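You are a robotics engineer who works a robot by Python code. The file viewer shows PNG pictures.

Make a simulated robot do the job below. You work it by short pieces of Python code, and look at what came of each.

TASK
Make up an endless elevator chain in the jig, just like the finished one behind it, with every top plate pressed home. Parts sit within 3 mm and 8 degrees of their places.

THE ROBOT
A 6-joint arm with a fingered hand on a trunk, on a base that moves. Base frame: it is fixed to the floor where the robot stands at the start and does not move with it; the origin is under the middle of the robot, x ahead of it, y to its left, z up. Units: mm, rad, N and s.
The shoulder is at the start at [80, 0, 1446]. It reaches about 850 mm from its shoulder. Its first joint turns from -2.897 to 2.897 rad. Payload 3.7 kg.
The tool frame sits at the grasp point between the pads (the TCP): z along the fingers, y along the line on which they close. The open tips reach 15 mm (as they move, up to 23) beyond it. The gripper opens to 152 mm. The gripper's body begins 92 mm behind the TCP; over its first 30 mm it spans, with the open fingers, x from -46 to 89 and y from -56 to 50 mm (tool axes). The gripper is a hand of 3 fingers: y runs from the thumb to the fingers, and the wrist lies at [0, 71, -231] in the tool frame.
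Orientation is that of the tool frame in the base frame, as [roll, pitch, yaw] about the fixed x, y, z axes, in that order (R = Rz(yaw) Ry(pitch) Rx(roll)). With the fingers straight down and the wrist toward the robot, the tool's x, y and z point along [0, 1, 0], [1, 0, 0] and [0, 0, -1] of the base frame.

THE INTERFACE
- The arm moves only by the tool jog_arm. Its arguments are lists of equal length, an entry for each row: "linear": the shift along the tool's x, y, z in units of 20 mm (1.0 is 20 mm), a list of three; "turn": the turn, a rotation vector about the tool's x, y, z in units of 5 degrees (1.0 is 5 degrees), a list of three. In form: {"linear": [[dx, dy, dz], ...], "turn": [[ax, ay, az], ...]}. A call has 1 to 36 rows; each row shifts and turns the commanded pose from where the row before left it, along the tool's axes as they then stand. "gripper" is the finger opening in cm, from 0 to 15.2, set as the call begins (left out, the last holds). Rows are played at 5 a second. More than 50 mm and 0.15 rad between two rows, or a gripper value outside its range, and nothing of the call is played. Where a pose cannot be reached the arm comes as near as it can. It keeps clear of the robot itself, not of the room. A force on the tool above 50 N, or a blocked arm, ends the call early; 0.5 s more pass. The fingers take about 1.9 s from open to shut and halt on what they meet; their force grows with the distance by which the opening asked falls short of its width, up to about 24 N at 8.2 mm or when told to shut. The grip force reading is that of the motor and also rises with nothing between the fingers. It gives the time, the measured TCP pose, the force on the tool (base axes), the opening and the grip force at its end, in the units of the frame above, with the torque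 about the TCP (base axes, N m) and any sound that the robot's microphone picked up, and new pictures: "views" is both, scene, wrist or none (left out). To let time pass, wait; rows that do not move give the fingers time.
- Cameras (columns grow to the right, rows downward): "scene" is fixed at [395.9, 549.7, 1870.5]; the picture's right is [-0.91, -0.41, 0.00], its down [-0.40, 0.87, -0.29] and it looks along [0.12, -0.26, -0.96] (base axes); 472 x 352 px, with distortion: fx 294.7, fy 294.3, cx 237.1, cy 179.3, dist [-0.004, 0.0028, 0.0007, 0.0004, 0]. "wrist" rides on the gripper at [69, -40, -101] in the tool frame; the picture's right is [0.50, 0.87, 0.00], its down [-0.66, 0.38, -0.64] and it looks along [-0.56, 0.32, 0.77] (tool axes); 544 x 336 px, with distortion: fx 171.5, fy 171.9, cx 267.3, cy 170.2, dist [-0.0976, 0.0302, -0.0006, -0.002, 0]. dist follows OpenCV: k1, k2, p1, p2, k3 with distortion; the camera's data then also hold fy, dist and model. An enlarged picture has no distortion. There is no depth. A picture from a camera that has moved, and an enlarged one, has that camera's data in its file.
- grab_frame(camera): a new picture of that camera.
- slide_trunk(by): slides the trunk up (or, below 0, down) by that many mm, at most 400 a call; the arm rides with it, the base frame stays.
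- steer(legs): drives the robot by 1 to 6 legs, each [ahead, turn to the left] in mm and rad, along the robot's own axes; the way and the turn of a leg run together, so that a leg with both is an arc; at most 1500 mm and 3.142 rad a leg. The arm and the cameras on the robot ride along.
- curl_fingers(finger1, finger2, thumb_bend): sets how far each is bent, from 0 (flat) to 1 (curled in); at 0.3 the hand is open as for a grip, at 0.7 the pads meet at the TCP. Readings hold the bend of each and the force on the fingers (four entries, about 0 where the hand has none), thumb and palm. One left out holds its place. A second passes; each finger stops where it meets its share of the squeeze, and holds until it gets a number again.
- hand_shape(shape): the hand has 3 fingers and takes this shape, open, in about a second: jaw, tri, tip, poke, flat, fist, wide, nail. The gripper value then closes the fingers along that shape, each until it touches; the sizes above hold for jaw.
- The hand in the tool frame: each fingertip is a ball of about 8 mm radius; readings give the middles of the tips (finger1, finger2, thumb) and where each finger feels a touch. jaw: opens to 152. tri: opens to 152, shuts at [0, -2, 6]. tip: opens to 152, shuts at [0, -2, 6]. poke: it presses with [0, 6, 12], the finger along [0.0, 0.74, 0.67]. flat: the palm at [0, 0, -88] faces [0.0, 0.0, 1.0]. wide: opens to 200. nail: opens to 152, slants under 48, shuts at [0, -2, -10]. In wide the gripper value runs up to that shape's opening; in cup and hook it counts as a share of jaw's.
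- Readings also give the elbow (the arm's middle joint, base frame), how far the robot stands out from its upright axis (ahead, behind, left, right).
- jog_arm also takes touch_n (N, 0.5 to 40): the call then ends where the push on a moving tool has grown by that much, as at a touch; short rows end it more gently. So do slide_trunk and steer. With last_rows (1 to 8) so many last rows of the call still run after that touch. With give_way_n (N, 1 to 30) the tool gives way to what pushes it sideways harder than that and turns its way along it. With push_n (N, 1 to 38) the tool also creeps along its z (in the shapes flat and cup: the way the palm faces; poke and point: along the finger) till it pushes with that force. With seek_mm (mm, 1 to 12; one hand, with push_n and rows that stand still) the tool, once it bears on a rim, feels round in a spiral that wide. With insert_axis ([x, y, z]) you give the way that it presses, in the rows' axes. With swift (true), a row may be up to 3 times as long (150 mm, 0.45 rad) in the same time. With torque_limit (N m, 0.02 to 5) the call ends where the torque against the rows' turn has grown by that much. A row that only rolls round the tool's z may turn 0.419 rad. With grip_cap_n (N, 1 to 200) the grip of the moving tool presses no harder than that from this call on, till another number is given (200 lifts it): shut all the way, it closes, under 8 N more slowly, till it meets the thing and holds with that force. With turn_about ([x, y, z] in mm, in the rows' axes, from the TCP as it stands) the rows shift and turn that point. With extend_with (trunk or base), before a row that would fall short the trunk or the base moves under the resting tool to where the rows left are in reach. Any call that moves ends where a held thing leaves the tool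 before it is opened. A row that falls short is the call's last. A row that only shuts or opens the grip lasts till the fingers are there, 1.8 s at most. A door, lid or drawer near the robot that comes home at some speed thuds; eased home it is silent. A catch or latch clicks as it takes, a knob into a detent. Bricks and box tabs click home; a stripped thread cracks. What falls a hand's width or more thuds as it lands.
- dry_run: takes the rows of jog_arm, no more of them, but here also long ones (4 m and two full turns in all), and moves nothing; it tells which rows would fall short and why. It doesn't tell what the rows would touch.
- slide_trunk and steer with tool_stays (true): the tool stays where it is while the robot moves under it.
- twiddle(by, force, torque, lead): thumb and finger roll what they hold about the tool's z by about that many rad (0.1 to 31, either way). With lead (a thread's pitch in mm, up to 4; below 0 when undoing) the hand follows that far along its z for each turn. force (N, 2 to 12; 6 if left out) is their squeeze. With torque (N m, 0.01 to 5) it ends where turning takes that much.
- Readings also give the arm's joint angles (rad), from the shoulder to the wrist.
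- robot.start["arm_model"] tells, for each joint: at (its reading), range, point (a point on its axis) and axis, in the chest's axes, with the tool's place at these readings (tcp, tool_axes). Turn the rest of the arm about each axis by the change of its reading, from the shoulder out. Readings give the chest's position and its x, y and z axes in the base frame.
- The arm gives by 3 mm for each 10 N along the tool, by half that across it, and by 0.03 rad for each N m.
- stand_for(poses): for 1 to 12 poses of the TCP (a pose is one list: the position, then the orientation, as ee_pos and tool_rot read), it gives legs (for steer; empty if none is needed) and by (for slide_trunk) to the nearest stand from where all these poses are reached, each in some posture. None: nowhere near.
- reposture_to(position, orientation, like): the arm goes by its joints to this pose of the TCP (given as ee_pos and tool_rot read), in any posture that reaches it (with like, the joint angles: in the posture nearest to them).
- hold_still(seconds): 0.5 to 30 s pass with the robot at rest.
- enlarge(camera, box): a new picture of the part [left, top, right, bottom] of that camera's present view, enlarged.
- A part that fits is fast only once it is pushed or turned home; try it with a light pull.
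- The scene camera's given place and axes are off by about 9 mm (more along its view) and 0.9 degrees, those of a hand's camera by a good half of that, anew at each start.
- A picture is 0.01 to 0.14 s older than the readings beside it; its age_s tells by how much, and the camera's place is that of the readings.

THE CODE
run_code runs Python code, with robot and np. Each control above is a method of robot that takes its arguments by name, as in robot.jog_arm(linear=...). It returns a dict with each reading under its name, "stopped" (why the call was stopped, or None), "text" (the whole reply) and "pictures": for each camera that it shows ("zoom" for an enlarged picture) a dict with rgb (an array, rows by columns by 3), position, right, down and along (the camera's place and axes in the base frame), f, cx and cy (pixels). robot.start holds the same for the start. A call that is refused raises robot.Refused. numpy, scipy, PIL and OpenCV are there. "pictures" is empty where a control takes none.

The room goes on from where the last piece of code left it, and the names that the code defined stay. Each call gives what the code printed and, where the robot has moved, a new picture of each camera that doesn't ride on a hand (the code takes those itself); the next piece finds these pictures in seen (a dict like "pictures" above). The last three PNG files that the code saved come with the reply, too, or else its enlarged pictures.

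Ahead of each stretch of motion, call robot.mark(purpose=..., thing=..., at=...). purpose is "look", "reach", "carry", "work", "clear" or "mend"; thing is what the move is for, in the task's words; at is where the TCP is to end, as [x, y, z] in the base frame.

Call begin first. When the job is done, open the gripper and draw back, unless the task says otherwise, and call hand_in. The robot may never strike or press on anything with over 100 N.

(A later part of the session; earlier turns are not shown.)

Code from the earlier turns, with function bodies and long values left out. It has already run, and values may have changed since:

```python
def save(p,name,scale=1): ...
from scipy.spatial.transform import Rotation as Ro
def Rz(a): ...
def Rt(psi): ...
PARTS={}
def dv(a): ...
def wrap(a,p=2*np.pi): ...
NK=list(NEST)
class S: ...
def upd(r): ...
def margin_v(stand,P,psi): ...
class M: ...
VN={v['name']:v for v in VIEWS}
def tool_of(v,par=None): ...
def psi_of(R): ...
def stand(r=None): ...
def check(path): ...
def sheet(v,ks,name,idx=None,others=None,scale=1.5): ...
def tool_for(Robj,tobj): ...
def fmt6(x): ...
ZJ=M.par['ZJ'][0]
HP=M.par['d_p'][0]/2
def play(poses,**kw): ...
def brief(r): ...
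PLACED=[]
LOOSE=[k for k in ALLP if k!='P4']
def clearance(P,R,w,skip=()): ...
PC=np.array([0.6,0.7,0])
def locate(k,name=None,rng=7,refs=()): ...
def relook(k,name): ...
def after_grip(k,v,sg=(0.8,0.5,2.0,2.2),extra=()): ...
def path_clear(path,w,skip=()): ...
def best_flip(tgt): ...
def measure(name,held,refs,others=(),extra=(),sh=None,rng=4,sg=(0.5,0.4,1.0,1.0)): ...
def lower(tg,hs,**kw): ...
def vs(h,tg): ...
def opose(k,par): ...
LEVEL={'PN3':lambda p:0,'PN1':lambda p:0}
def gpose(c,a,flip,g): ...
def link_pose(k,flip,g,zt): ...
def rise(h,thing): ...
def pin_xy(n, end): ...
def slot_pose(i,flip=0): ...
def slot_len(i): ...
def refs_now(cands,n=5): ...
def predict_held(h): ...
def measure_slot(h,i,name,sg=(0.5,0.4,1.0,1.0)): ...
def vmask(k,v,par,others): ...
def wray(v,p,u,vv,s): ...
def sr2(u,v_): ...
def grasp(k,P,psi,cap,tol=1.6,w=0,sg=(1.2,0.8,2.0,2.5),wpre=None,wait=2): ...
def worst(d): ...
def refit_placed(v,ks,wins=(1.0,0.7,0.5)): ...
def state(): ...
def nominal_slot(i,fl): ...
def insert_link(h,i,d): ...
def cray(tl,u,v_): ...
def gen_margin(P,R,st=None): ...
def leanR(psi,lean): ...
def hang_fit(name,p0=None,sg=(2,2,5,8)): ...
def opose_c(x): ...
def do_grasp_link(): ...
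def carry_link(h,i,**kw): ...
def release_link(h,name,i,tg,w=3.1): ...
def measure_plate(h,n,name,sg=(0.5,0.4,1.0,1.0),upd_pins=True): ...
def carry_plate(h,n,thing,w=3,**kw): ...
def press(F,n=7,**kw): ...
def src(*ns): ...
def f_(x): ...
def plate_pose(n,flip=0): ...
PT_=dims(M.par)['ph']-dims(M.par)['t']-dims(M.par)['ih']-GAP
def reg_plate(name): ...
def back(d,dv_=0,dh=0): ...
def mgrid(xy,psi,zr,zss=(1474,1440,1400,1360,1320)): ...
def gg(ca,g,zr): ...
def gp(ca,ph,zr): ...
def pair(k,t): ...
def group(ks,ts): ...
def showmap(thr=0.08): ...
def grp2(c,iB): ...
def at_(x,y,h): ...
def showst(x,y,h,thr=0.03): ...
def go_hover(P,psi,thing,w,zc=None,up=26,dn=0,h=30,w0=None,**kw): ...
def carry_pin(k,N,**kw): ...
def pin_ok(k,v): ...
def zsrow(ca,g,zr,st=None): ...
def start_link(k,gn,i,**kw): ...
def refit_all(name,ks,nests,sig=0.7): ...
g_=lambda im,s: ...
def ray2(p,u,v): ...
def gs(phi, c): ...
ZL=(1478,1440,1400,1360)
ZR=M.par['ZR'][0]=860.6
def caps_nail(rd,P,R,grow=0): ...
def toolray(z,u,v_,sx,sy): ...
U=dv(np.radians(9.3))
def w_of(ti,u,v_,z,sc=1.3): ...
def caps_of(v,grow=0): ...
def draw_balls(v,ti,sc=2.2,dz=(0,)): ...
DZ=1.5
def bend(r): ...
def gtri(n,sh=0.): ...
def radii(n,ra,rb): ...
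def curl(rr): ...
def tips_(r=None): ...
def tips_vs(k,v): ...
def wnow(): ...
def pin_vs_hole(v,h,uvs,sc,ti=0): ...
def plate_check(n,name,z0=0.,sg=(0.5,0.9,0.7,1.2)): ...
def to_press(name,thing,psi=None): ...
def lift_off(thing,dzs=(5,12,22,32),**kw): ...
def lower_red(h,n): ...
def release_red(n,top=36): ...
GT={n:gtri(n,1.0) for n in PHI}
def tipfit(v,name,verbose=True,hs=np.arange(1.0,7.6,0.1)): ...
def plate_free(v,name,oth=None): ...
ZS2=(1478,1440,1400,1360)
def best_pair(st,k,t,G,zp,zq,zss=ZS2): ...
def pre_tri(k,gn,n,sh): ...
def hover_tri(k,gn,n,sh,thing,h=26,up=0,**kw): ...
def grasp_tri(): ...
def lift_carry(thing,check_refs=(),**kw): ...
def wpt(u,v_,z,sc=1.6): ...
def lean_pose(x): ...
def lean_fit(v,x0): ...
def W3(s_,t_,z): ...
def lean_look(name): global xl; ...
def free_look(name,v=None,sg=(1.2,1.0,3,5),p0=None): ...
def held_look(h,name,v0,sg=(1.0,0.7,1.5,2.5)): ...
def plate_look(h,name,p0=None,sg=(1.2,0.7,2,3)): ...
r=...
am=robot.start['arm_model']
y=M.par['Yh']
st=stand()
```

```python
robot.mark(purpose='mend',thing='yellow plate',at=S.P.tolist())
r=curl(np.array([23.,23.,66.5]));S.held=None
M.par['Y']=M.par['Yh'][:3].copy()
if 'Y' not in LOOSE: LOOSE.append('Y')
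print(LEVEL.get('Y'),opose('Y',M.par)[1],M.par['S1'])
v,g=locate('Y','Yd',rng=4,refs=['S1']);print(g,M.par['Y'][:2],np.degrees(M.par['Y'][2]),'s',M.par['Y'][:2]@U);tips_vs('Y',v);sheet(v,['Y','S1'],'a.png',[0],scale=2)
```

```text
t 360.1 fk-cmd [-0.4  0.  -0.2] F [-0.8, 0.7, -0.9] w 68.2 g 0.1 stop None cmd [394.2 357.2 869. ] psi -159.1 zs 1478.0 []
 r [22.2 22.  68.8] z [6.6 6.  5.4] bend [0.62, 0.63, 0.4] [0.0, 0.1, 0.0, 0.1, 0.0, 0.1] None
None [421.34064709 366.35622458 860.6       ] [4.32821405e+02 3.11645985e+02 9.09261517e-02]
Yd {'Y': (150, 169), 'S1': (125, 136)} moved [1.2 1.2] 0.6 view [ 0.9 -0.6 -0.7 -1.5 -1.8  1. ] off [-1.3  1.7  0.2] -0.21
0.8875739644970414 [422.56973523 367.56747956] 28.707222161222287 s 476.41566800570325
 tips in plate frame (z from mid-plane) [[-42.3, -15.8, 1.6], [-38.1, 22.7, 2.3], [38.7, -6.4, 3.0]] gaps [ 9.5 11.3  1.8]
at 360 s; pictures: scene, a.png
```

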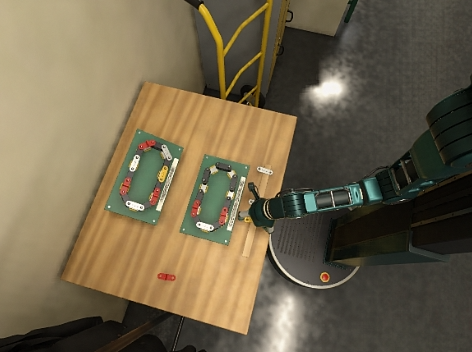

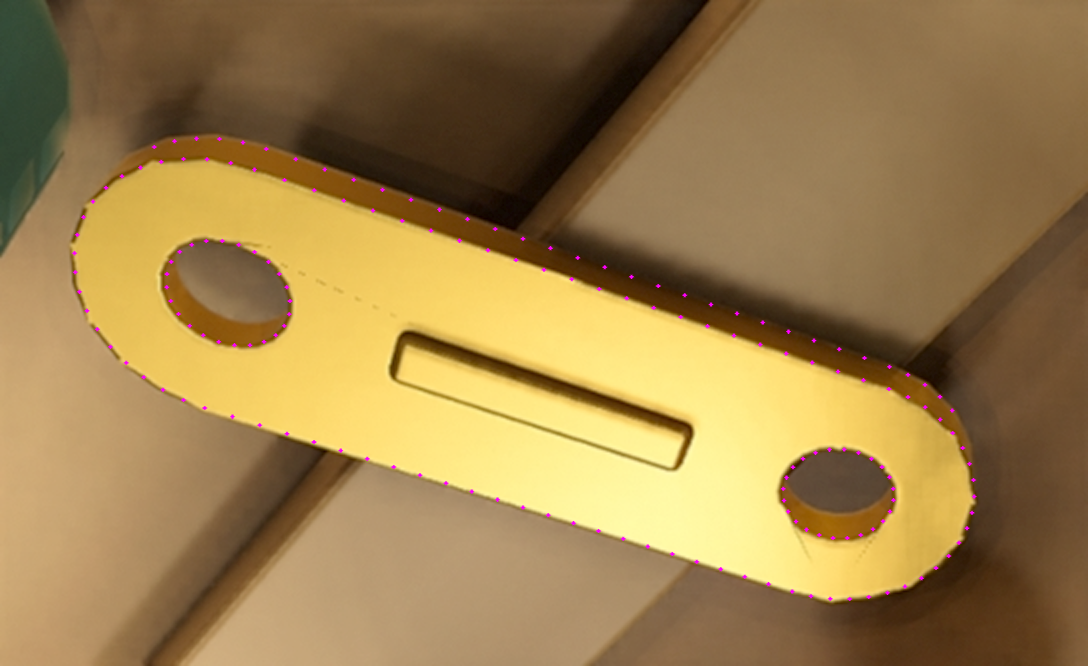

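```python
y=M.par['Y'];psi=np.radians(204.8);hA=y[:2]-HP*dv(y[2]);hB=y[:2]+HP*dv(y[2])
ax=-dv(psi);nr=np.array([-ax[1],ax[0]]);xy=hA+nr*((hB-hA)@nr)*0.5-ax*0.8
Pt,R=tool_of(v);P=np.r_[xy,Pt[2]-1.3];R1=Rz(S.dpsi)@Rt(psi)@Ro.from_rotvec([np.radians(-0.6),0,0]).as_matrix()
print(P,margin_v(stand(),P+S.off,psi+S.dpsi),margin_v(stand(),P+S.off+[0,0,25],psi+S.dpsi))
t=np.array(S.last['fingertips']);Ro_,to=opose('Y',M.par)
for a in (0.25,0.5,0.75,1):
    Pa=Pt+(P-Pt)*a;Ra=Rt(psi_of(R)+wrap(psi-psi_of(R))*a);q=(Pa+t@Ra.T-to)@Ro_;print((np.hypot(np.maximum(np.abs(q[:,0])-HP,0),q[:,1])-17.35).round(1))
P0=S.P.copy();w=Ro.from_matrix(R1@S.R.T).as_rotvec();pa=[(P0+(P+S.off-P0)*a,Ro.from_rotvec(w*a).as_matrix()@S.R) for a in (0.35,0.8,1)]
if check(pa):
    robot.mark(purpose='mend',thing='yellow plate',at=(P+S.off).tolist())
    r=play(pa);brief(r);print(r['joint angles'])
    v,Pt,R,q=relook('Y','Ye');print(q,(P-Pt).round(2),np.degrees(wrap(psi-psi_of(R))));tips_();tips_vs('Y',v)
```

```text
[403.15291098 358.5956472  867.41148606] (np.float64(0.046357691692544556), np.float64(2.9991263095612277)) (np.float64(0.032577074900827174), np.float64(2.9991263095612277))
[7.9 9.9 3.6]
[6.5 8.7 5.5]
[5.2 7.4 7.5]
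[4.  6.3 9.5]
rows 3 margin 0.05 end 0.05 every row is in reach
t 361.2 fk-cmd [-1.4  0.2  0.6] F [0.1, -0.3, 0.2] w 68.6 g 0.1 stop None cmd [401.8 360.3 867.7] psi -155.4 zs 1478.0 []
[-0.421, -0.234, 0.0, 1.792, -0.119, -0.881, -2.955]
{'Y': (146, 169)} [ 1.29 -0.19 -0.31] 0.17205251667099283
 t 361.2 r [23.2 22.8 68.8] az [ 32. 149. -90.] z [7.  5.9 5.4] bend [0.62, 0.62, 0.4] [0.0, 0.0, 0.0, 0.0, 0.0, 0.0] None
 tips in plate frame (z from mid-plane) [[-36.0, -16.6, 0.5], [-32.9, 22.5, 1.4], [46.2, -2.5, 1.0]] gaps [5.3 8.3 8.3]
at 361 s; pictures: scene, 1485_zoom.png
```

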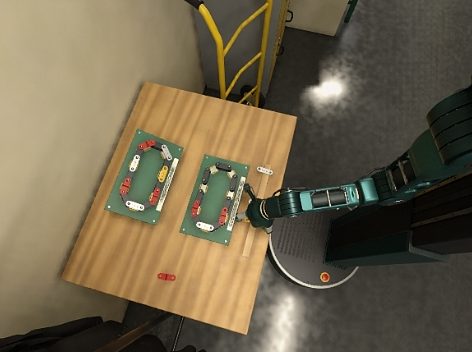

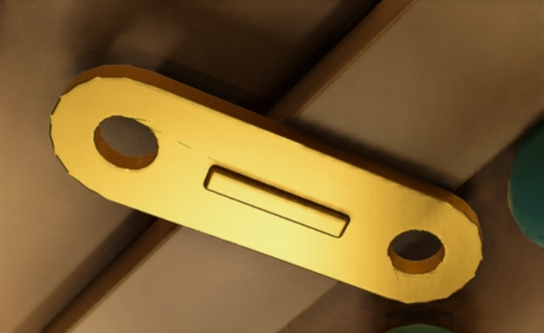

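```python
robot.mark(purpose='mend',thing='yellow plate',at=S.P.tolist())
r=curl(np.array([13.8,10.6,55.3]))
for _ in range(2):
    if min(np.array(S.last['finger forces'])[[0,1,4]])>1.8: break
    r=upd(robot.hold_still(seconds=0.5));tips_()
v2=after_grip('Y',v,(1.5,0.7,2,2.5));print(S.ht.round(1),fmt6(M.par['Yh']));t=tips_vs('Yh',v2);S.held='Yh';sheet(v2,['Yh'],'a.png',[0],scale=2);print(S.last['contact_force'])
```

```text
t 362.4 fk-cmd [-2.3 -0.3  0.1] F [0.0, 0.1, -1.0] w 51.5 g 2.9 stop None cmd [401.8 360.3 867.7] psi -155.4 zs 1478.0 []
 r [17.4 16.2 55.7] z [5.4 7.5 6.3] bend [0.65, 0.65, 0.45] [1.6, 2.2, 0.0, 0.0, 2.2, 0.0] [[8.9, 5.1, 5.7], [-7.9, 5.1, 7.5], [-1.5, -49.4, 6.0]]
 t 362.9 r [15.7 16.2 55.7] az [ 28. 149. -90.] z [6.  7.5 6.3] bend [0.66, 0.65, 0.45] [2.8, 2.9, 0.0, 0.0, 2.9, 0.0] [[9.1, 4.9, 5.8], [-9.2, 5.3, 7.4], [-1.0, -49.8, 5.8]]
 gripped {'Yh': (144, 153)} xy -2.94 -0.45 yaw -1.22 z 0.67 tilt -2.83 -2.30 sd xy 0.23 0.28 yaw 0.70 z 0.48 tilt 0.47 0.91
[ -0.2 -19.7   6.2] xy 419.63 367.12 yaw 27.49 z 861.27 tilt -2.83 -2.30
 tips in plate frame (z from mid-plane) [[-27.7, -12.8, 0.3], [-27.4, 15.0, 0.4], [36.0, -1.8, -0.9]] gaps [-2.7 -0.9 -1.9]
[0.4, -0.4, 0.4]
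at 363 s; pictures: scene, a.png
```

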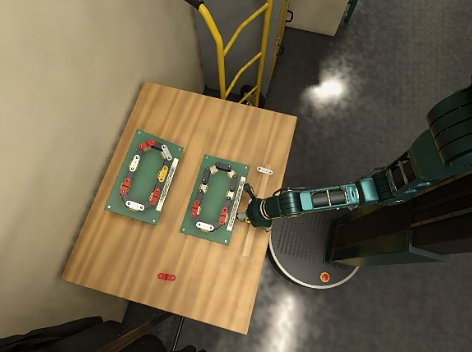

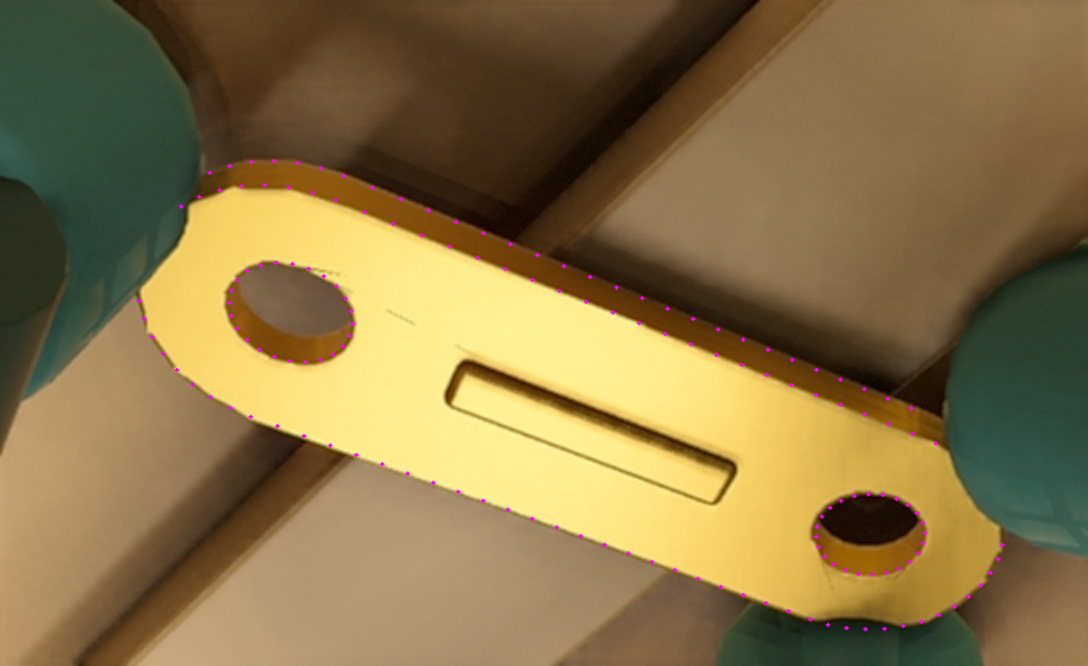

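```python
tg=plate_pose(5);tg=plate_pose(5,best_flip(tg));Pt,R=tool_for(*tg)
robot.mark(purpose='carry',thing='yellow plate',at=(Pt+S.off+[0,0,5]).tolist());v0=v2
P0=S.P.copy();r=play([(P0+[0,0,z],S.R.copy()) for z in(1.5,3.5,6)]);brief(r);tips_()
print(held_look('Yh','Yl',v0))
```

```text
t 363.7 fk-cmd [-0.8 -1.   0. ] F [-0.3, -0.3, 0.0] w 50.4 g 4.5 stop None cmd [401.8 360.3 873.7] psi -155.4 zs 1478.0 []
 t 363.7 r [15.7 17.5 55.7] az [ 28. 152. -90.] z [6.  8.2 6.3] bend [0.66, 0.65, 0.45] [2.8, 2.7, 0.1, 0.1, 2.8, 0.0] [[8.5, 4.5, 6.0], [-9.3, 5.4, 7.5], [-0.7, -49.0, 5.7]]
{'Yh': (137, 153)} [ -0.1 -19.6   6.1] xy 420.88 366.47 yaw 26.82 z 864.66 tilt -4.28 -4.29
 tips in plate frame (z from mid-plane) [[-27.4, -13.2, 0.2], [-27.2, 16.3, 0.9], [36.1, -1.2, -1.7]] gaps [-2.5  0.2 -1.9]
False
at 364 s; pictures: scene, c.png
```

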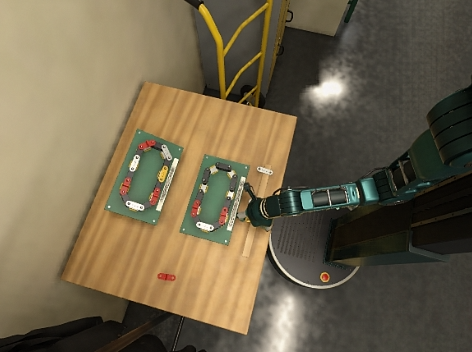

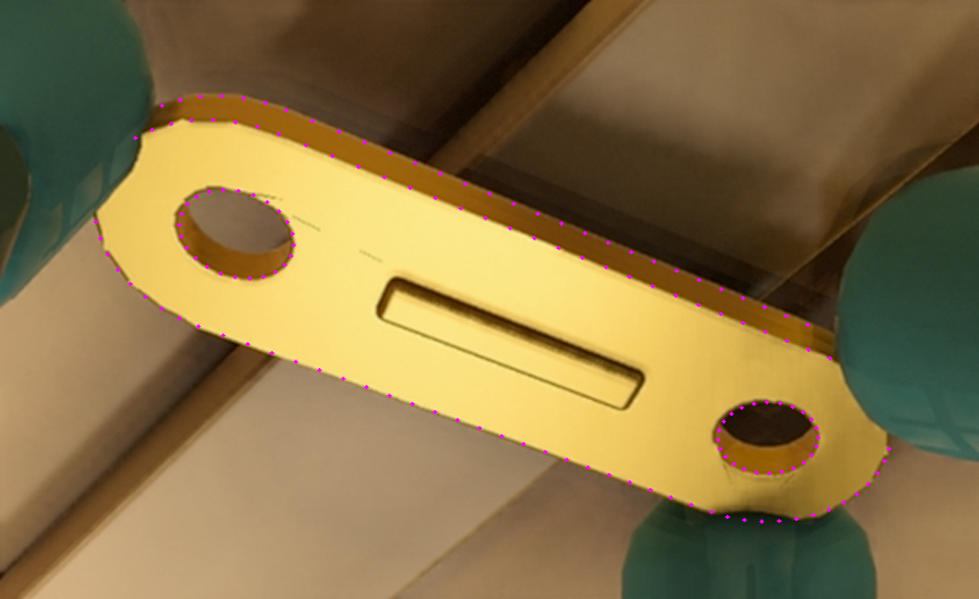

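```python
h0=(S.hR.copy(),S.ht.copy());r=upd(robot.hold_still(seconds=1.0));tips_()
print(held_look('Yh','Yl2',v0));print(np.degrees(Ro.from_matrix(S.hR@h0[0].T).as_rotvec()).round(2),(S.ht-h0[1]).round(2));print(S.hR.round(3))
```

```text
t 364.7 r [15.7 17.5 55.7] az [ 28. 152. -90.] z [6.  8.2 6.3] bend [0.66, 0.65, 0.45] [2.7, 2.8, 0.0, 0.0, 2.8, 0.0] [[8.4, 4.9, 6.3], [-8.8, 6.0, 8.1], [-1.6, -48.8, 6.5]]
{'Yh': (138, 154)} [  0.1 -19.7   5.8] xy 420.98 366.33 yaw 26.36 z 864.76 tilt -4.23 -4.80
 tips in plate frame (z from mid-plane) [[-27.4, -13.2, 0.1], [-27.5, 16.3, 0.9], [36.0, -0.6, -2.3]] gaps [-2.5  0.3 -2. ]
False
[0.57 0.12 0.45] [ 0.21 -0.09 -0.31]
[[-0.029 -0.995 -0.097]
 [-0.998  0.024  0.056]
 [-0.053  0.099 -0.994]]
at 365 s; pictures: scene, c.png
```

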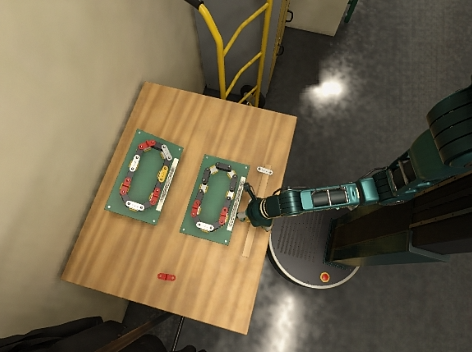

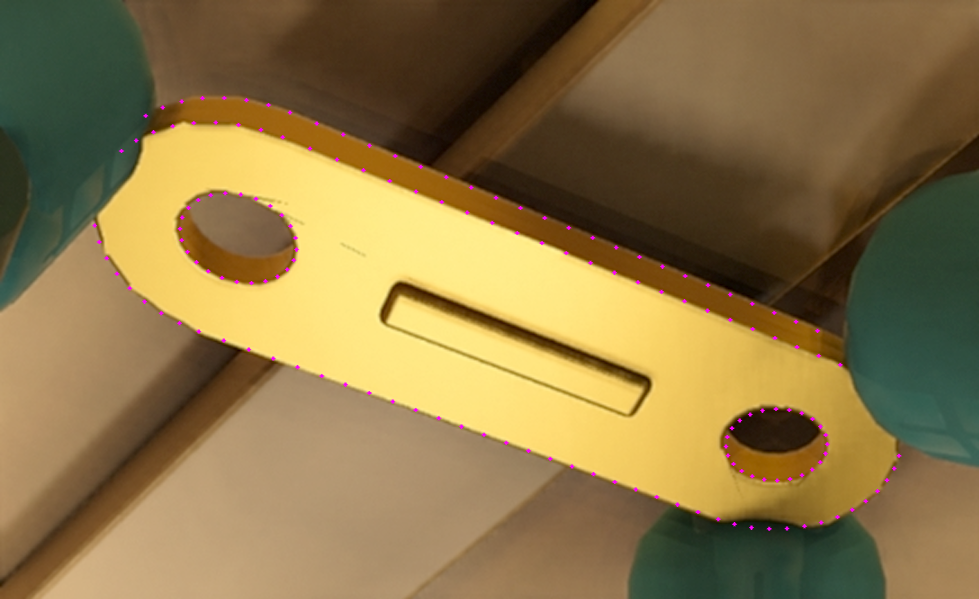

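```python
S.hR=Ro.from_matrix([S.hR,h0[0]]).mean().as_matrix();S.ht=(S.ht+h0[1])/2
d=carry_plate('Yh',5,'yellow plate',w=wnow(),up=24,zbot=914);tips_()
```

```text
flip 1
held clear {'PN5': 4.5, 'IL5': 13.3, 'IL4': 13.3} hand clear {'S1': 13.1, 'PN5': 4.0, 'IL5': 4.8, 'IL4': 5.1, 'PN4': 14.9}
rows 21 margin 0.03 end 0.18 every row is in reach
t 369.4 fk-cmd [-0.5 -0.3  0.6] F [0.5, 0.0, -0.6] w 50.4 g 3.5 stop None cmd [526.  344.5 910.3] psi 97.4 zs 1478.0 []
[2.7, 2.7, 0.1, 0.0, 2.7, 0.1] [[13.9, 7.4, 6.0], [-15.5, 8.2, 8.2], [-0.2, -55.7, 6.3]]
Yhp {'PN5': (56, 65), 'IL5': (51, 117), 'IL4': (145, 199), 'PN4': (79, 103), 'PN2': (81, 149), 'N4': (12, 40)} [ 2.2  2.  -1.3  0.7 -0.1 -2. ] off [-1.8  0.7  1. ]
 held {'Yh': (151, 152)} moved xy 0.45 0.02 yaw 0.91 z -0.48 tilt 1.31 -0.92 sd xy 0.32 0.13 yaw 0.67 z 0.38 tilt 0.79 0.43
 pins {'PN5': ((59, 68), [-0.03, -0.15], -0.01), 'IL5': ((68, 116), [0.09, 0.19], 0.05), 'IL4': ((167, 201), [0.15, -0.24], -0.06)}
 vs target: along -1.21 across 1.13 yaw 0.60 z 13.25 pitch(+end up) -1.02 roll 0.81
 t 369.4 r [15.7 17.5 55.7] az [ 28. 152. -90.] z [6.  8.2 6.3] bend [0.66, 0.65, 0.45] [2.7, 2.7, 0.1, 0.0, 2.7, 0.1] [[9.4, 5.3, 5.3], [-8.9, 6.0, 8.1], [-1.7, -48.9, 5.9]]
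at 369 s; pictures: scene, b.png, a.png
```

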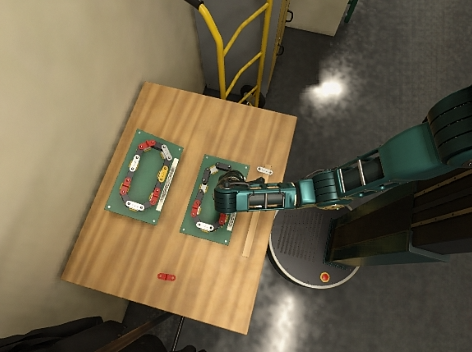

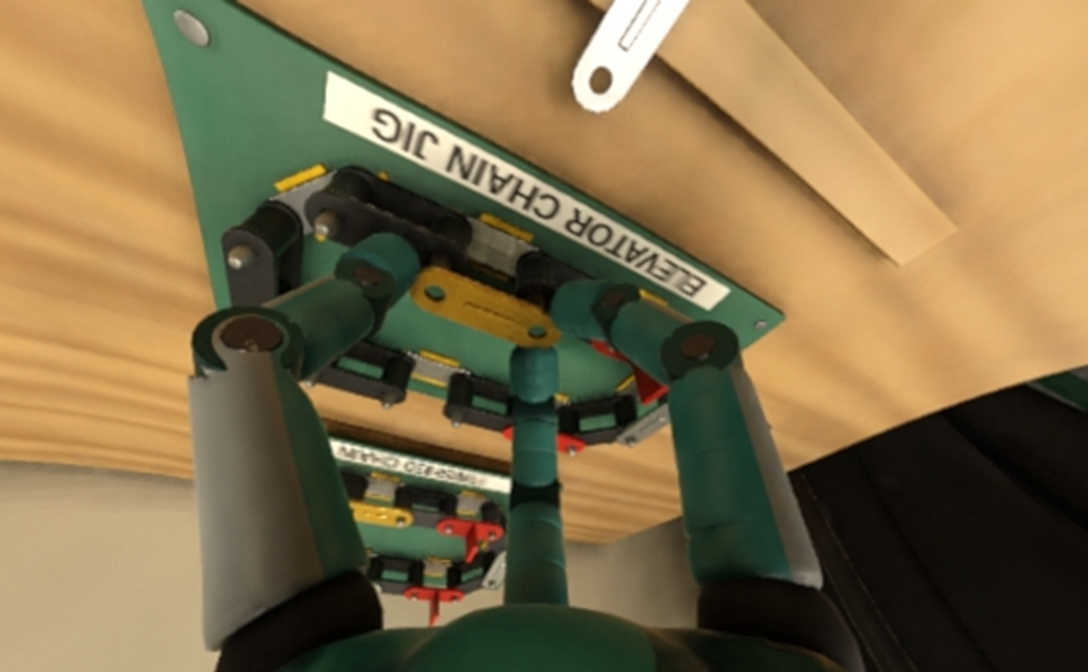

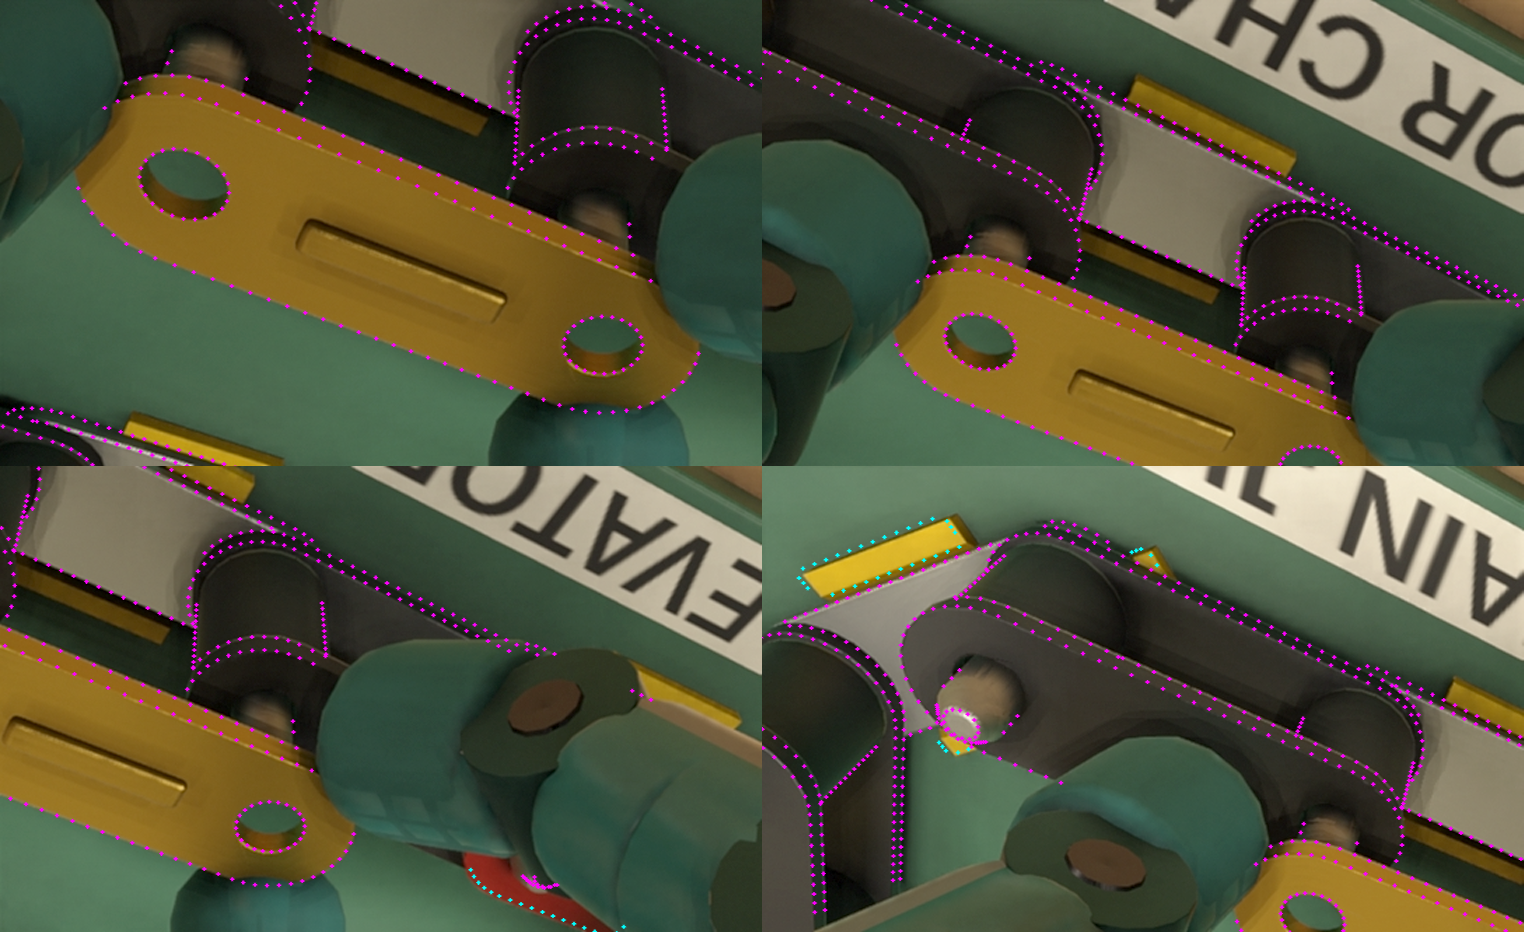

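```python
n=5;h='Yh';tg=plate_pose(n,S.fl)
r=lower(tg,(PT_+5.0,PT_+3.2,PT_+1.6),touch_n=2.5);tips_()
v=measure_plate(h,n,h+'s');tg=plate_pose(n,S.fl);d=vs(h,tg);tips_vs(h,v);sheet(v,v['oth'],'a.png',[0],scale=2.2)
```

```text
t 370.3 fk-cmd [-0.2 -0.4  0.4] F [0.2, -1.1, -0.3] w 50.4 g 3.7 stop None cmd [525.4 343.3 905.5] psi 96.8 zs 1478.0 []
 t 370.3 r [15.7 17.5 55.7] az [ 28. 152. -90.] z [6.  8.2 6.3] bend [0.66, 0.65, 0.45] [2.8, 2.6, 0.1, 0.0, 2.8, 0.0] [[8.9, 4.3, 5.4], [-8.5, 6.0, 7.5], [-0.9, -49.3, 5.7]]
Yhs {'PN5': (56, 63), 'IL5': (65, 100), 'IL4': (146, 195), 'PN4': (80, 103), 'PN2': (88, 149), 'N4': (14, 39)} [ 1.8  0.9 -0.9  0.9 -2.3 -3.4] off [-2.4  0.7  1. ]
 held {'Yh': (151, 152)} moved xy 0.10 0.03 yaw 0.21 z -0.08 tilt 0.32 -0.19 sd xy 0.29 0.12 yaw 0.65 z 0.35 tilt 0.76 0.43
 pins {'PN5': ((56, 64), [0.04, 0.0], 0.05), 'IL5': ((69, 103), [0.07, 0.06], -0.18), 'IL4': ((166, 195), [0.17, -0.13], -0.02)}
 vs target: along 0.01 across 0.83 yaw 0.31 z 8.33 pitch(+end up) -0.43 roll 0.58
 tips in plate frame (z from mid-plane) [[-27.8, -13.0, 0.4], [-27.2, 16.5, 0.4], [35.9, -2.0, -0.5]] gaps [-2.5  0.4 -1.9]
at 370 s; pictures: scene, a.png
```

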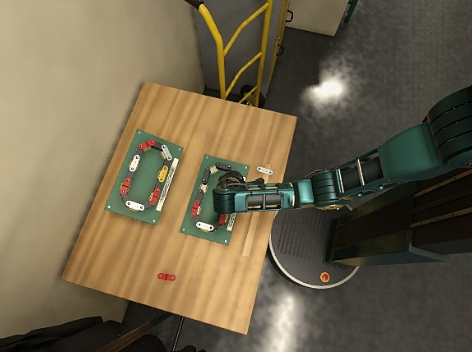

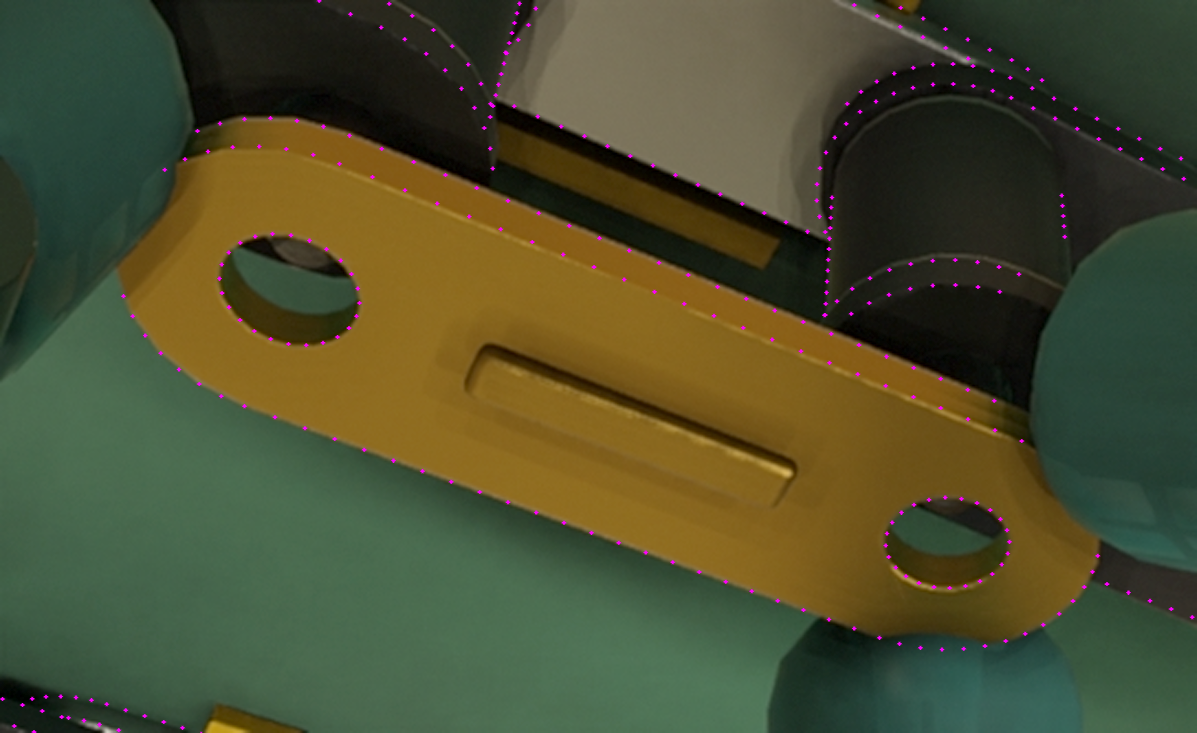

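```python
r=lower(tg,(PT_+1.0,PT_+0.2,PT_-0.6,PT_-1.2),touch_n=2.0);tips_()
v=measure_plate(h,n,h+'t');tg=plate_pose(n,S.fl);d=vs(h,tg);tips_vs(h,v);sheet(v,v['oth'],'a.png',[0],scale=2.2)
```

```text
t 371.6 fk-cmd [-0.3 -0.8  0.7] F [-0.3, 0.5, 0.8] w 52.2 g 2.3 stop None cmd [524.7 343.3 902.9] psi 96.4 zs 1478.0 []
 t 371.6 r [17.7 15.9 57.3] az [ 29. 149. -91.] z [6.4 8.3 6.7] bend [0.65, 0.65, 0.45] [1.3, 1.8, 0.1, 0.0, 1.3, 0.0] [[8.9, 4.9, 6.7], [-8.5, 5.6, 8.6], [0.5, -54.4, 9.0]]
Yht {'PN5': (58, 65), 'IL5': (59, 84), 'IL4': (146, 182), 'PN4': (79, 103), 'PN2': (93, 149), 'N4': (19, 39)} [ 1.5  0.4 -1.  -1.  -1.9 -1.1] off [-2.5  0.8  1.1]
 held {'Yh': (149, 165)} moved xy -0.50 -0.85 yaw 0.50 z -0.26 tilt 0.10 -3.46 sd xy 0.26 0.10 yaw 0.60 z 0.32 tilt 0.76 0.48
 pins {'PN5': ((58, 65), [-0.03, -0.0], 0.07), 'IL5': ((58, 80), [-0.04, -0.0], -0.22), 'IL4': ((158, 181), [0.06, -0.07], 0.02)}
 vs target: along 0.90 across -0.68 yaw 0.26 z 5.82 pitch(+end up) 0.81 roll 3.48
 tips in plate frame (z from mid-plane) [[-30.0, -13.4, 1.2], [-28.0, 15.5, -0.3], [36.8, -1.1, -0.9]] gaps [-1.  -0.2 -1.2]
at 372 s; pictures: scene, a.png
```

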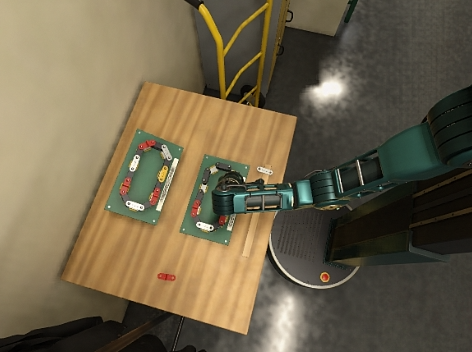

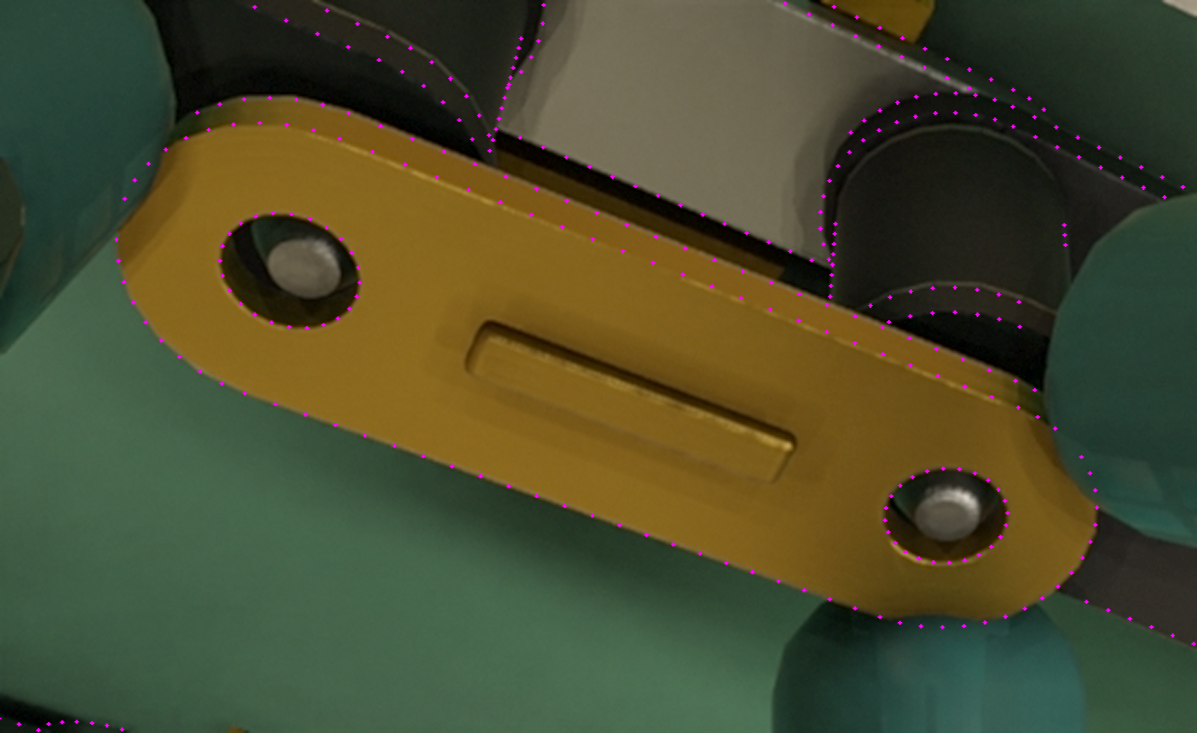

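```python
robot.mark(purpose='clear',thing='yellow plate',at=S.P.tolist())
r=curl(radii('tt',23,64));S.held=None
v,d=plate_check(5,'YN5',2.0,(0.5,1.5,0.7,2.0));tips_vs('YN5',v);sheet(v,v['oth'],'a.png',[0],scale=2.2);print(PARTS.keys(),LOOSE)
```

```text
t 372.9 fk-cmd [-1.4 -1.2 -0.2] F [0.0, 1.1, 0.0] w 66.0 g 0.0 stop None cmd [524.7 343.3 902.9] psi 96.4 zs 1478.0 []
 r [23.3 24.3 67.5] z [6.  7.1 6.5] bend [0.62, 0.62, 0.41] [0.0, 0.0, 0.0, 0.0, 0.0, 0.0] None
{'RN6': (81, 127), 'PN2': (59, 149), 'PN4': (55, 72), 'PN5': (96, 127), 'IL5': (59, 90), 'IL4': (154, 175)} off [-1.9  1.1  0.3]
{'YN5': (122, 123)} xy 0.35 0.11 yaw 0.89 z 0.45 tilt 1.07 0.47
 vs target: along 0.04 across -0.57 yaw 0.19 z 1.65 pitch(+end up) 0.56 roll 1.03
 tips in plate frame (z from mid-plane) [[-32.2, -18.9, 5.7], [-30.3, 22.4, 6.9], [47.9, -2.7, 3.8]] gaps [ 4.8  7.  10.1]
dict_keys(['P1', 'P2', 'P3', 'P4', 'P5', 'P6', 'P7', 'I1', 'I2', 'I3', 'I4', 'I5', 'I6', 'I7', 'R1', 'R2', 'R3', 'Y', 'S1', 'S2', 'S3']) ['R2', 'S1', 'S3']
at 373 s; pictures: scene, a.png
```

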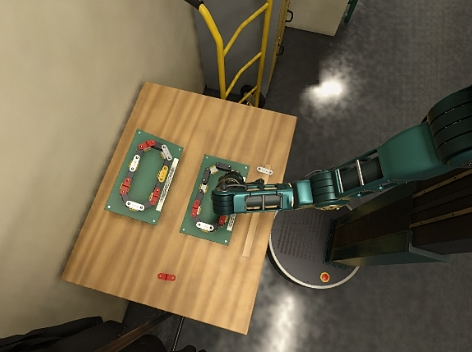

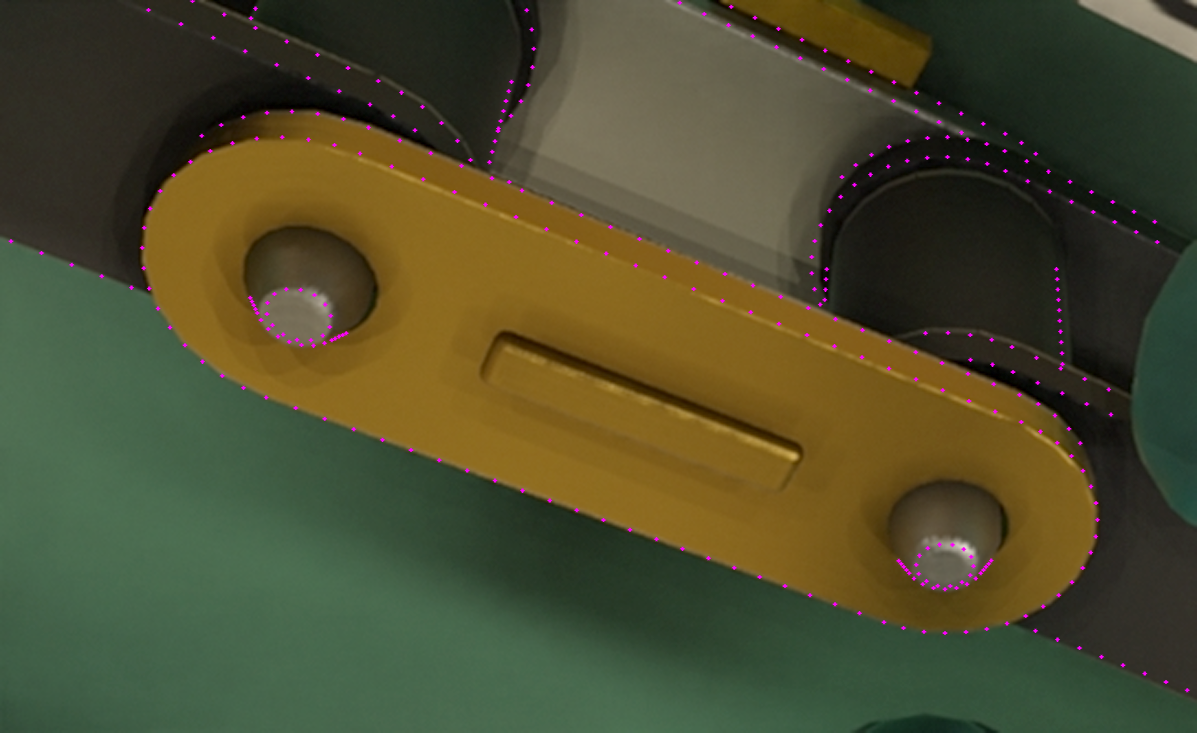

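```python
def to_press2(name,thing,psi=None):
    Pt=S.P-S.off;psi=psi_of(S.R)-S.dpsi if psi is None else psi;c=M.par[name][:2];zt=M.par[name][3]+2.7
    Pe=np.r_[c-(Rt(psi)@PC)[:2],zt+18.5];zu=ZJ+36.9+23
    P0=S.P.copy();R0=S.R.copy();R1=Rz(S.dpsi)@Rt(psi);w=Ro.from_matrix(R1@R0.T).as_rotvec();P1=np.r_[Pe[:2],zu]+S.off
    pa=[(np.r_[P0[:2]+(P1-P0)[:2]*a,P0[2]+(P1-P0)[2]*b],Ro.from_rotvec(w*a).as_matrix()@R0) for a,b in((0,0.25),(0.02,0.65),(0.3,0.92),(0.75,1),(1,1))]
    c_=path_clear(pa[1:],wnow(),[]);print(c_,clearance(Pe-[0,0,6],Rt(psi),0,[name]))
    if not check(pa) or min(list(c_.values())+[99])<3: return
    robot.mark(purpose='reach',thing=thing,at=(Pe+S.off-[0,0,4]).tolist())
    r=play(pa);brief(r);r=curl(np.full(3,9.5))
    for _ in range(3):
        if np.hypot(*np.array(S.last['fingertips'])[:,:2].T).max()<14: break
        upd(robot.hold_still(seconds=0.5));tips_()
    P0=S.P.copy();P1=Pe+S.off
    r=play([(P0+(P1-P0)*t,R1) for t in(0.3,0.7,0.92,1)],gripper=0,grip_cap_n=18);brief(r);tips_()
    n=int(name[-1]);lk=['IL%d'%n,'IL%d'%((n-2)%7+1)];v=measure(name+'q',None,[name,'PN%d'%n]+lk+refs_now(NK,2),PLACED);Pt,R=tool_of(v)
    m=np.array(S.last['fingertips']).mean(0);Ro_,to=opose(name,M.par);print(' tips mean in plate frame',((Pt+R@m-to)@Ro_).round(1));sheet(v,v['oth'],'a.png',[0],scale=2);return v
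v=to_press2('YN5','yellow plate')
```

```text
{'PN4': 3.9, 'PN5': 12.5, 'IL5': 8.1, 'IL4': 5.3, 'YN5': 6.1} {'PN5': 1.3, 'IL5': 6.2, 'IL4': 3.9}
rows 5 margin 0.15 end 0.16 every row is in reach
t 374.2 fk-cmd [ 1.5 -0.3 -0.9] F [0.6, -1.3, 0.7] w 65.8 g 0.0 stop None cmd [528.5 323.5 919.3] psi 96.4 zs 1476.9 []
t 375.5 fk-cmd [ 1.2  0.4 -0.8] F [-0.6, 0.1, 0.8] w 34.1 g 0.0 stop None cmd [528.5 323.5 919.3] psi 96.4 zs 1476.9 []
 r [12.1 11.9 42.5] z [ 7.5  6.9 10.7] bend [0.68, 0.68, 0.58] [0.1, 0.0, 0.1, 0.0, 0.0, 0.0] None
 t 376.0 r [10.4 10.1 28.9] az [ 29. 155. -89.] z [7.6 6.2 9.6] bend [0.68, 0.69, 0.63] [0.1, 0.1, 0.0, 0.0, 0.0, 0.0] None
 t 376.5 r [10.4 10.1 15.6] az [ 29. 155. -88.] z [7.6 6.2 8.1] bend [0.68, 0.69, 0.67] [0.1, 0.0, 0.0, 0.0, 0.1, 0.1] None
 t 377.0 r [10.4 10.1 10.9] az [ 29. 155. -90.] z [7.6 6.2 6.4] bend [0.68, 0.69, 0.69] [0.0, 0.1, 0.0, 0.0, 0.1, 0.0] None
t 378.2 fk-cmd [ 0.7  0.2 -0.3] F [0.2, -0.7, 0.4] w 0.1 g 18.0 stop None cmd [528.5 323.5 912. ] psi 96.4 zs 1476.9 []
 t 378.2 r [6.3 7.6 5.7] az [ 29. 154. -84.] z [6.3 6.1 6.3] bend [0.71, 0.71, 0.7] [0.0, 0.0, 0.0, 0.0, 0.0, 0.0] None
YN5q {'YN5': (46, 54), 'PN5': (65, 80), 'IL5': (50, 80), 'IL4': (163, 191), 'N4': (23, 42), 'N1': (40, 40)} [ 0.6  0.2 -0.1 -2.  -2.8 -0. ] off [-2.7  0.5  0.4]
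 tips mean in plate frame [ 0.2  1.9 14.9]
at 378 s; pictures: scene, a.png
```

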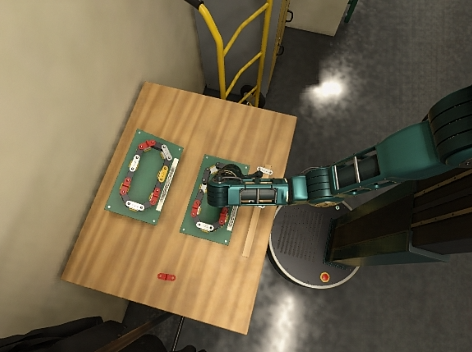

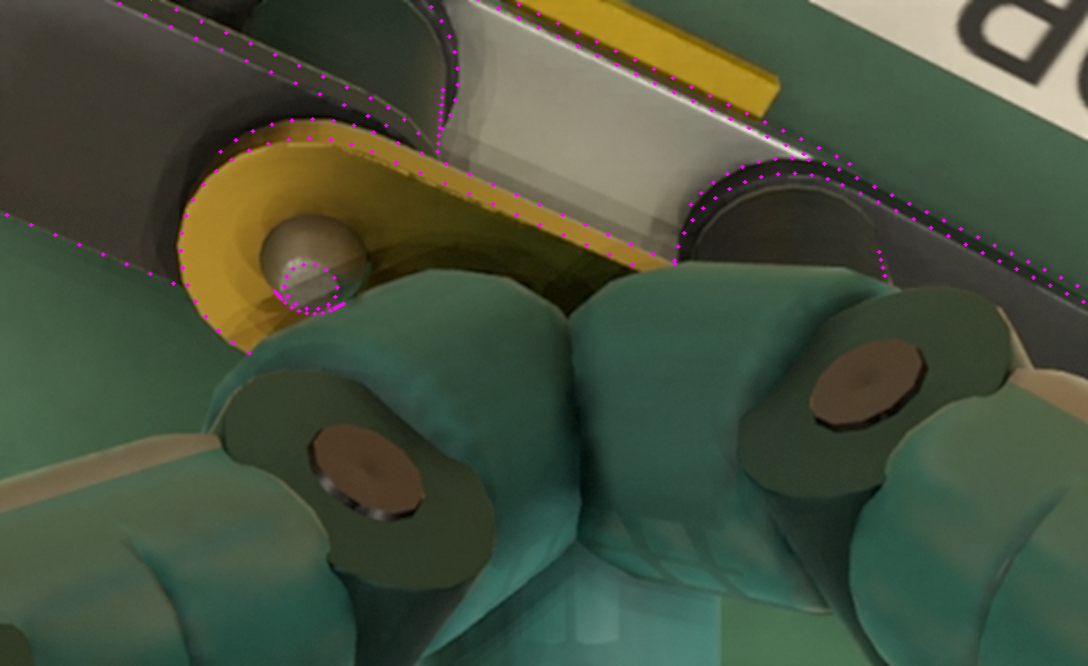

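```python
def centre_press(name,thing,v,F=22):
    Pt,R=tool_of(v);m=np.array(S.last['fingertips']).mean(0);Ro_,to=opose(name,M.par);e=(Pt+R@m-to)@Ro_
    robot.mark(purpose='work',thing=thing,at=(S.P-Ro_@[e[0],e[1],0]-[0,0,4.5]).tolist())
    if abs(e[1])>1.1 or abs(e[0])>1.5:
        r=play([(S.P-Ro_@[e[0],e[1],0]*0.9-[0,0,1.2],S.R.copy())]);brief(r)
    return press(F,n=10)
r=centre_press('YN5','yellow plate',v)
```

```text
t 378.8 fk-cmd [ 0.7  0.7 -0.7] F [0.0, -1.1, 0.1] w 0.1 g 18.3 stop None cmd [526.8 323.4 910.8] psi 96.4 zs 1476.9 []
dz -3.3 {'clock': 381.0, 'contact_force': [-3.6, -0.3, 22.8], 'mean force': [-2.26, -0.73, 17.98], 'moment': [-0.07, 0.01, -0.02], 'finger forces': [0.0, 0.0, 0.0, 0.0, 0.0, 0.0], 'fingertips': [[5.5, 3.1, 6.3], [-6.8, 3.3, 6.1], [0.6, -5.7, 6.3]], 'touch': None, 'stopped': None} ['heard: snap']
at 381 s; pictures: scene
```

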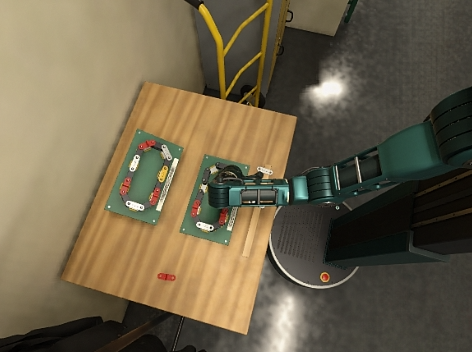

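```python
r=lift_off('yellow plate',(4,12,24,36),gripper=2.8)
M.par['YN5'][:2]=M.par['PN5'][:2];reg_plate('YN5')
v,d=plate_check(5,'YN5',0.0,(0.5,1.0,0.7,1.2));print(plate_free(v,'YN5'));sheet(v,v['oth'],'a.png',[0],scale=2)
M.par['YN5'][:2]=M.par['PN5'][:2];reg_plate('YN5')
st=stand()
for k in ('S1','S3'):
  y=M.par[k]
  for gn in GT:
    for f in (0,1):
        xy,psi=gpose(y[:2],y[2],f,gtri(gn,0))
        row=[tuple(np.round([margin_v(st[:3]+(zs,),np.r_[xy,z],psi)[0] for z in (868,895)],2).tolist()) for zs in (1478,1440,1400)]
        print('pick',k,gn,f,xy.round(),np.degrees(psi%(2*np.pi)).round(),np.degrees(margin_v(st,np.r_[xy,868],psi)[1]).round(),row)
```

```text
t 382.2 fk-cmd [0. 0. 0.] F [0.7, 0.4, -0.5] w 27.0 g 0.2 stop None cmd [527.1 323.4 931.3] psi 96.3 zs 1476.7 []
{'PN4': (88, 106), 'RN1': (134, 154), 'PN2': (97, 134), 'PN5': (16, 55), 'IL5': (3, 45), 'IL4': (159, 184)} off [-1.3  0.5 -0.3]
{'YN5': (78, 80)} xy 0.65 0.28 yaw 0.90 z 1.20 tilt 1.54 1.23
 vs target: along 0.41 across -0.50 yaw 0.11 z 1.55 pitch(+end up) 0.90 roll 0.64
{'YN5': (78, 81)}  vs target: along 0.27 across -0.05 yaw 0.33 z 0.60 pitch(+end up) 0.01 roll 0.07
YN5 YN5rx protrusion, lateral, score, view angle [None, None]
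[None, None]
pick S1 t1 0 [412. 310.] 305.0 -62.0 [(0.14, 0.06), (0.02, -0.06), (-0.09, -0.17)]
pick S1 t1 1 [453. 314.] 125.0 94.0 [(0.49, 0.41), (0.38, 0.3), (0.26, 0.18)]
pick S1 t2 0 [412. 310.] 65.0 36.0 [(-0.09, -0.18), (-0.22, -0.31), (-0.35, -0.43)]
pick S1 t2 1 [453. 314.] 245.0 -122.0 [(0.69, 0.67), (0.67, 0.59), (0.54, 0.46)]
pick S1 tt 0 [412. 310.] 185.0 160.0 [(0.18, 0.16), (0.16, 0.17), (0.18, 0.2)]
pick S1 tt 1 [453. 314.] 5.0 -11.0 [(-0.16, -0.27), (-0.31, -0.41), (-0.46, -0.55)]
pick S3 t1 0 [434. 185.] 305.0 -39.0 [(-0.06, -0.15), (-0.19, -0.27), (-0.31, -0.4)]
pick S3 t1 1 [476. 189.] 125.0 119.0 [(0.76, 0.67), (0.64, 0.55), (0.51, 0.43)]
pick S3 t2 0 [434. 185.] 65.0 59.0 [(0.11, 0.03), (-0.01, -0.09), (-0.12, -0.2)]
pick S3 t2 1 [476. 189.] 245.0 -97.0 [(0.53, 0.45), (0.42, 0.34), (0.3, 0.22)]
pick S3 tt 0 [434. 185.] 185.0 -165.0 [(0.21, 0.18), (0.17, 0.15), (0.14, 0.12)]
pick S3 tt 1 [476. 189.] 5.0 8.0 [(-0.15, -0.26), (-0.3, -0.41), (-0.45, -0.55)]
at 382 s; pictures: scene, a.png
```

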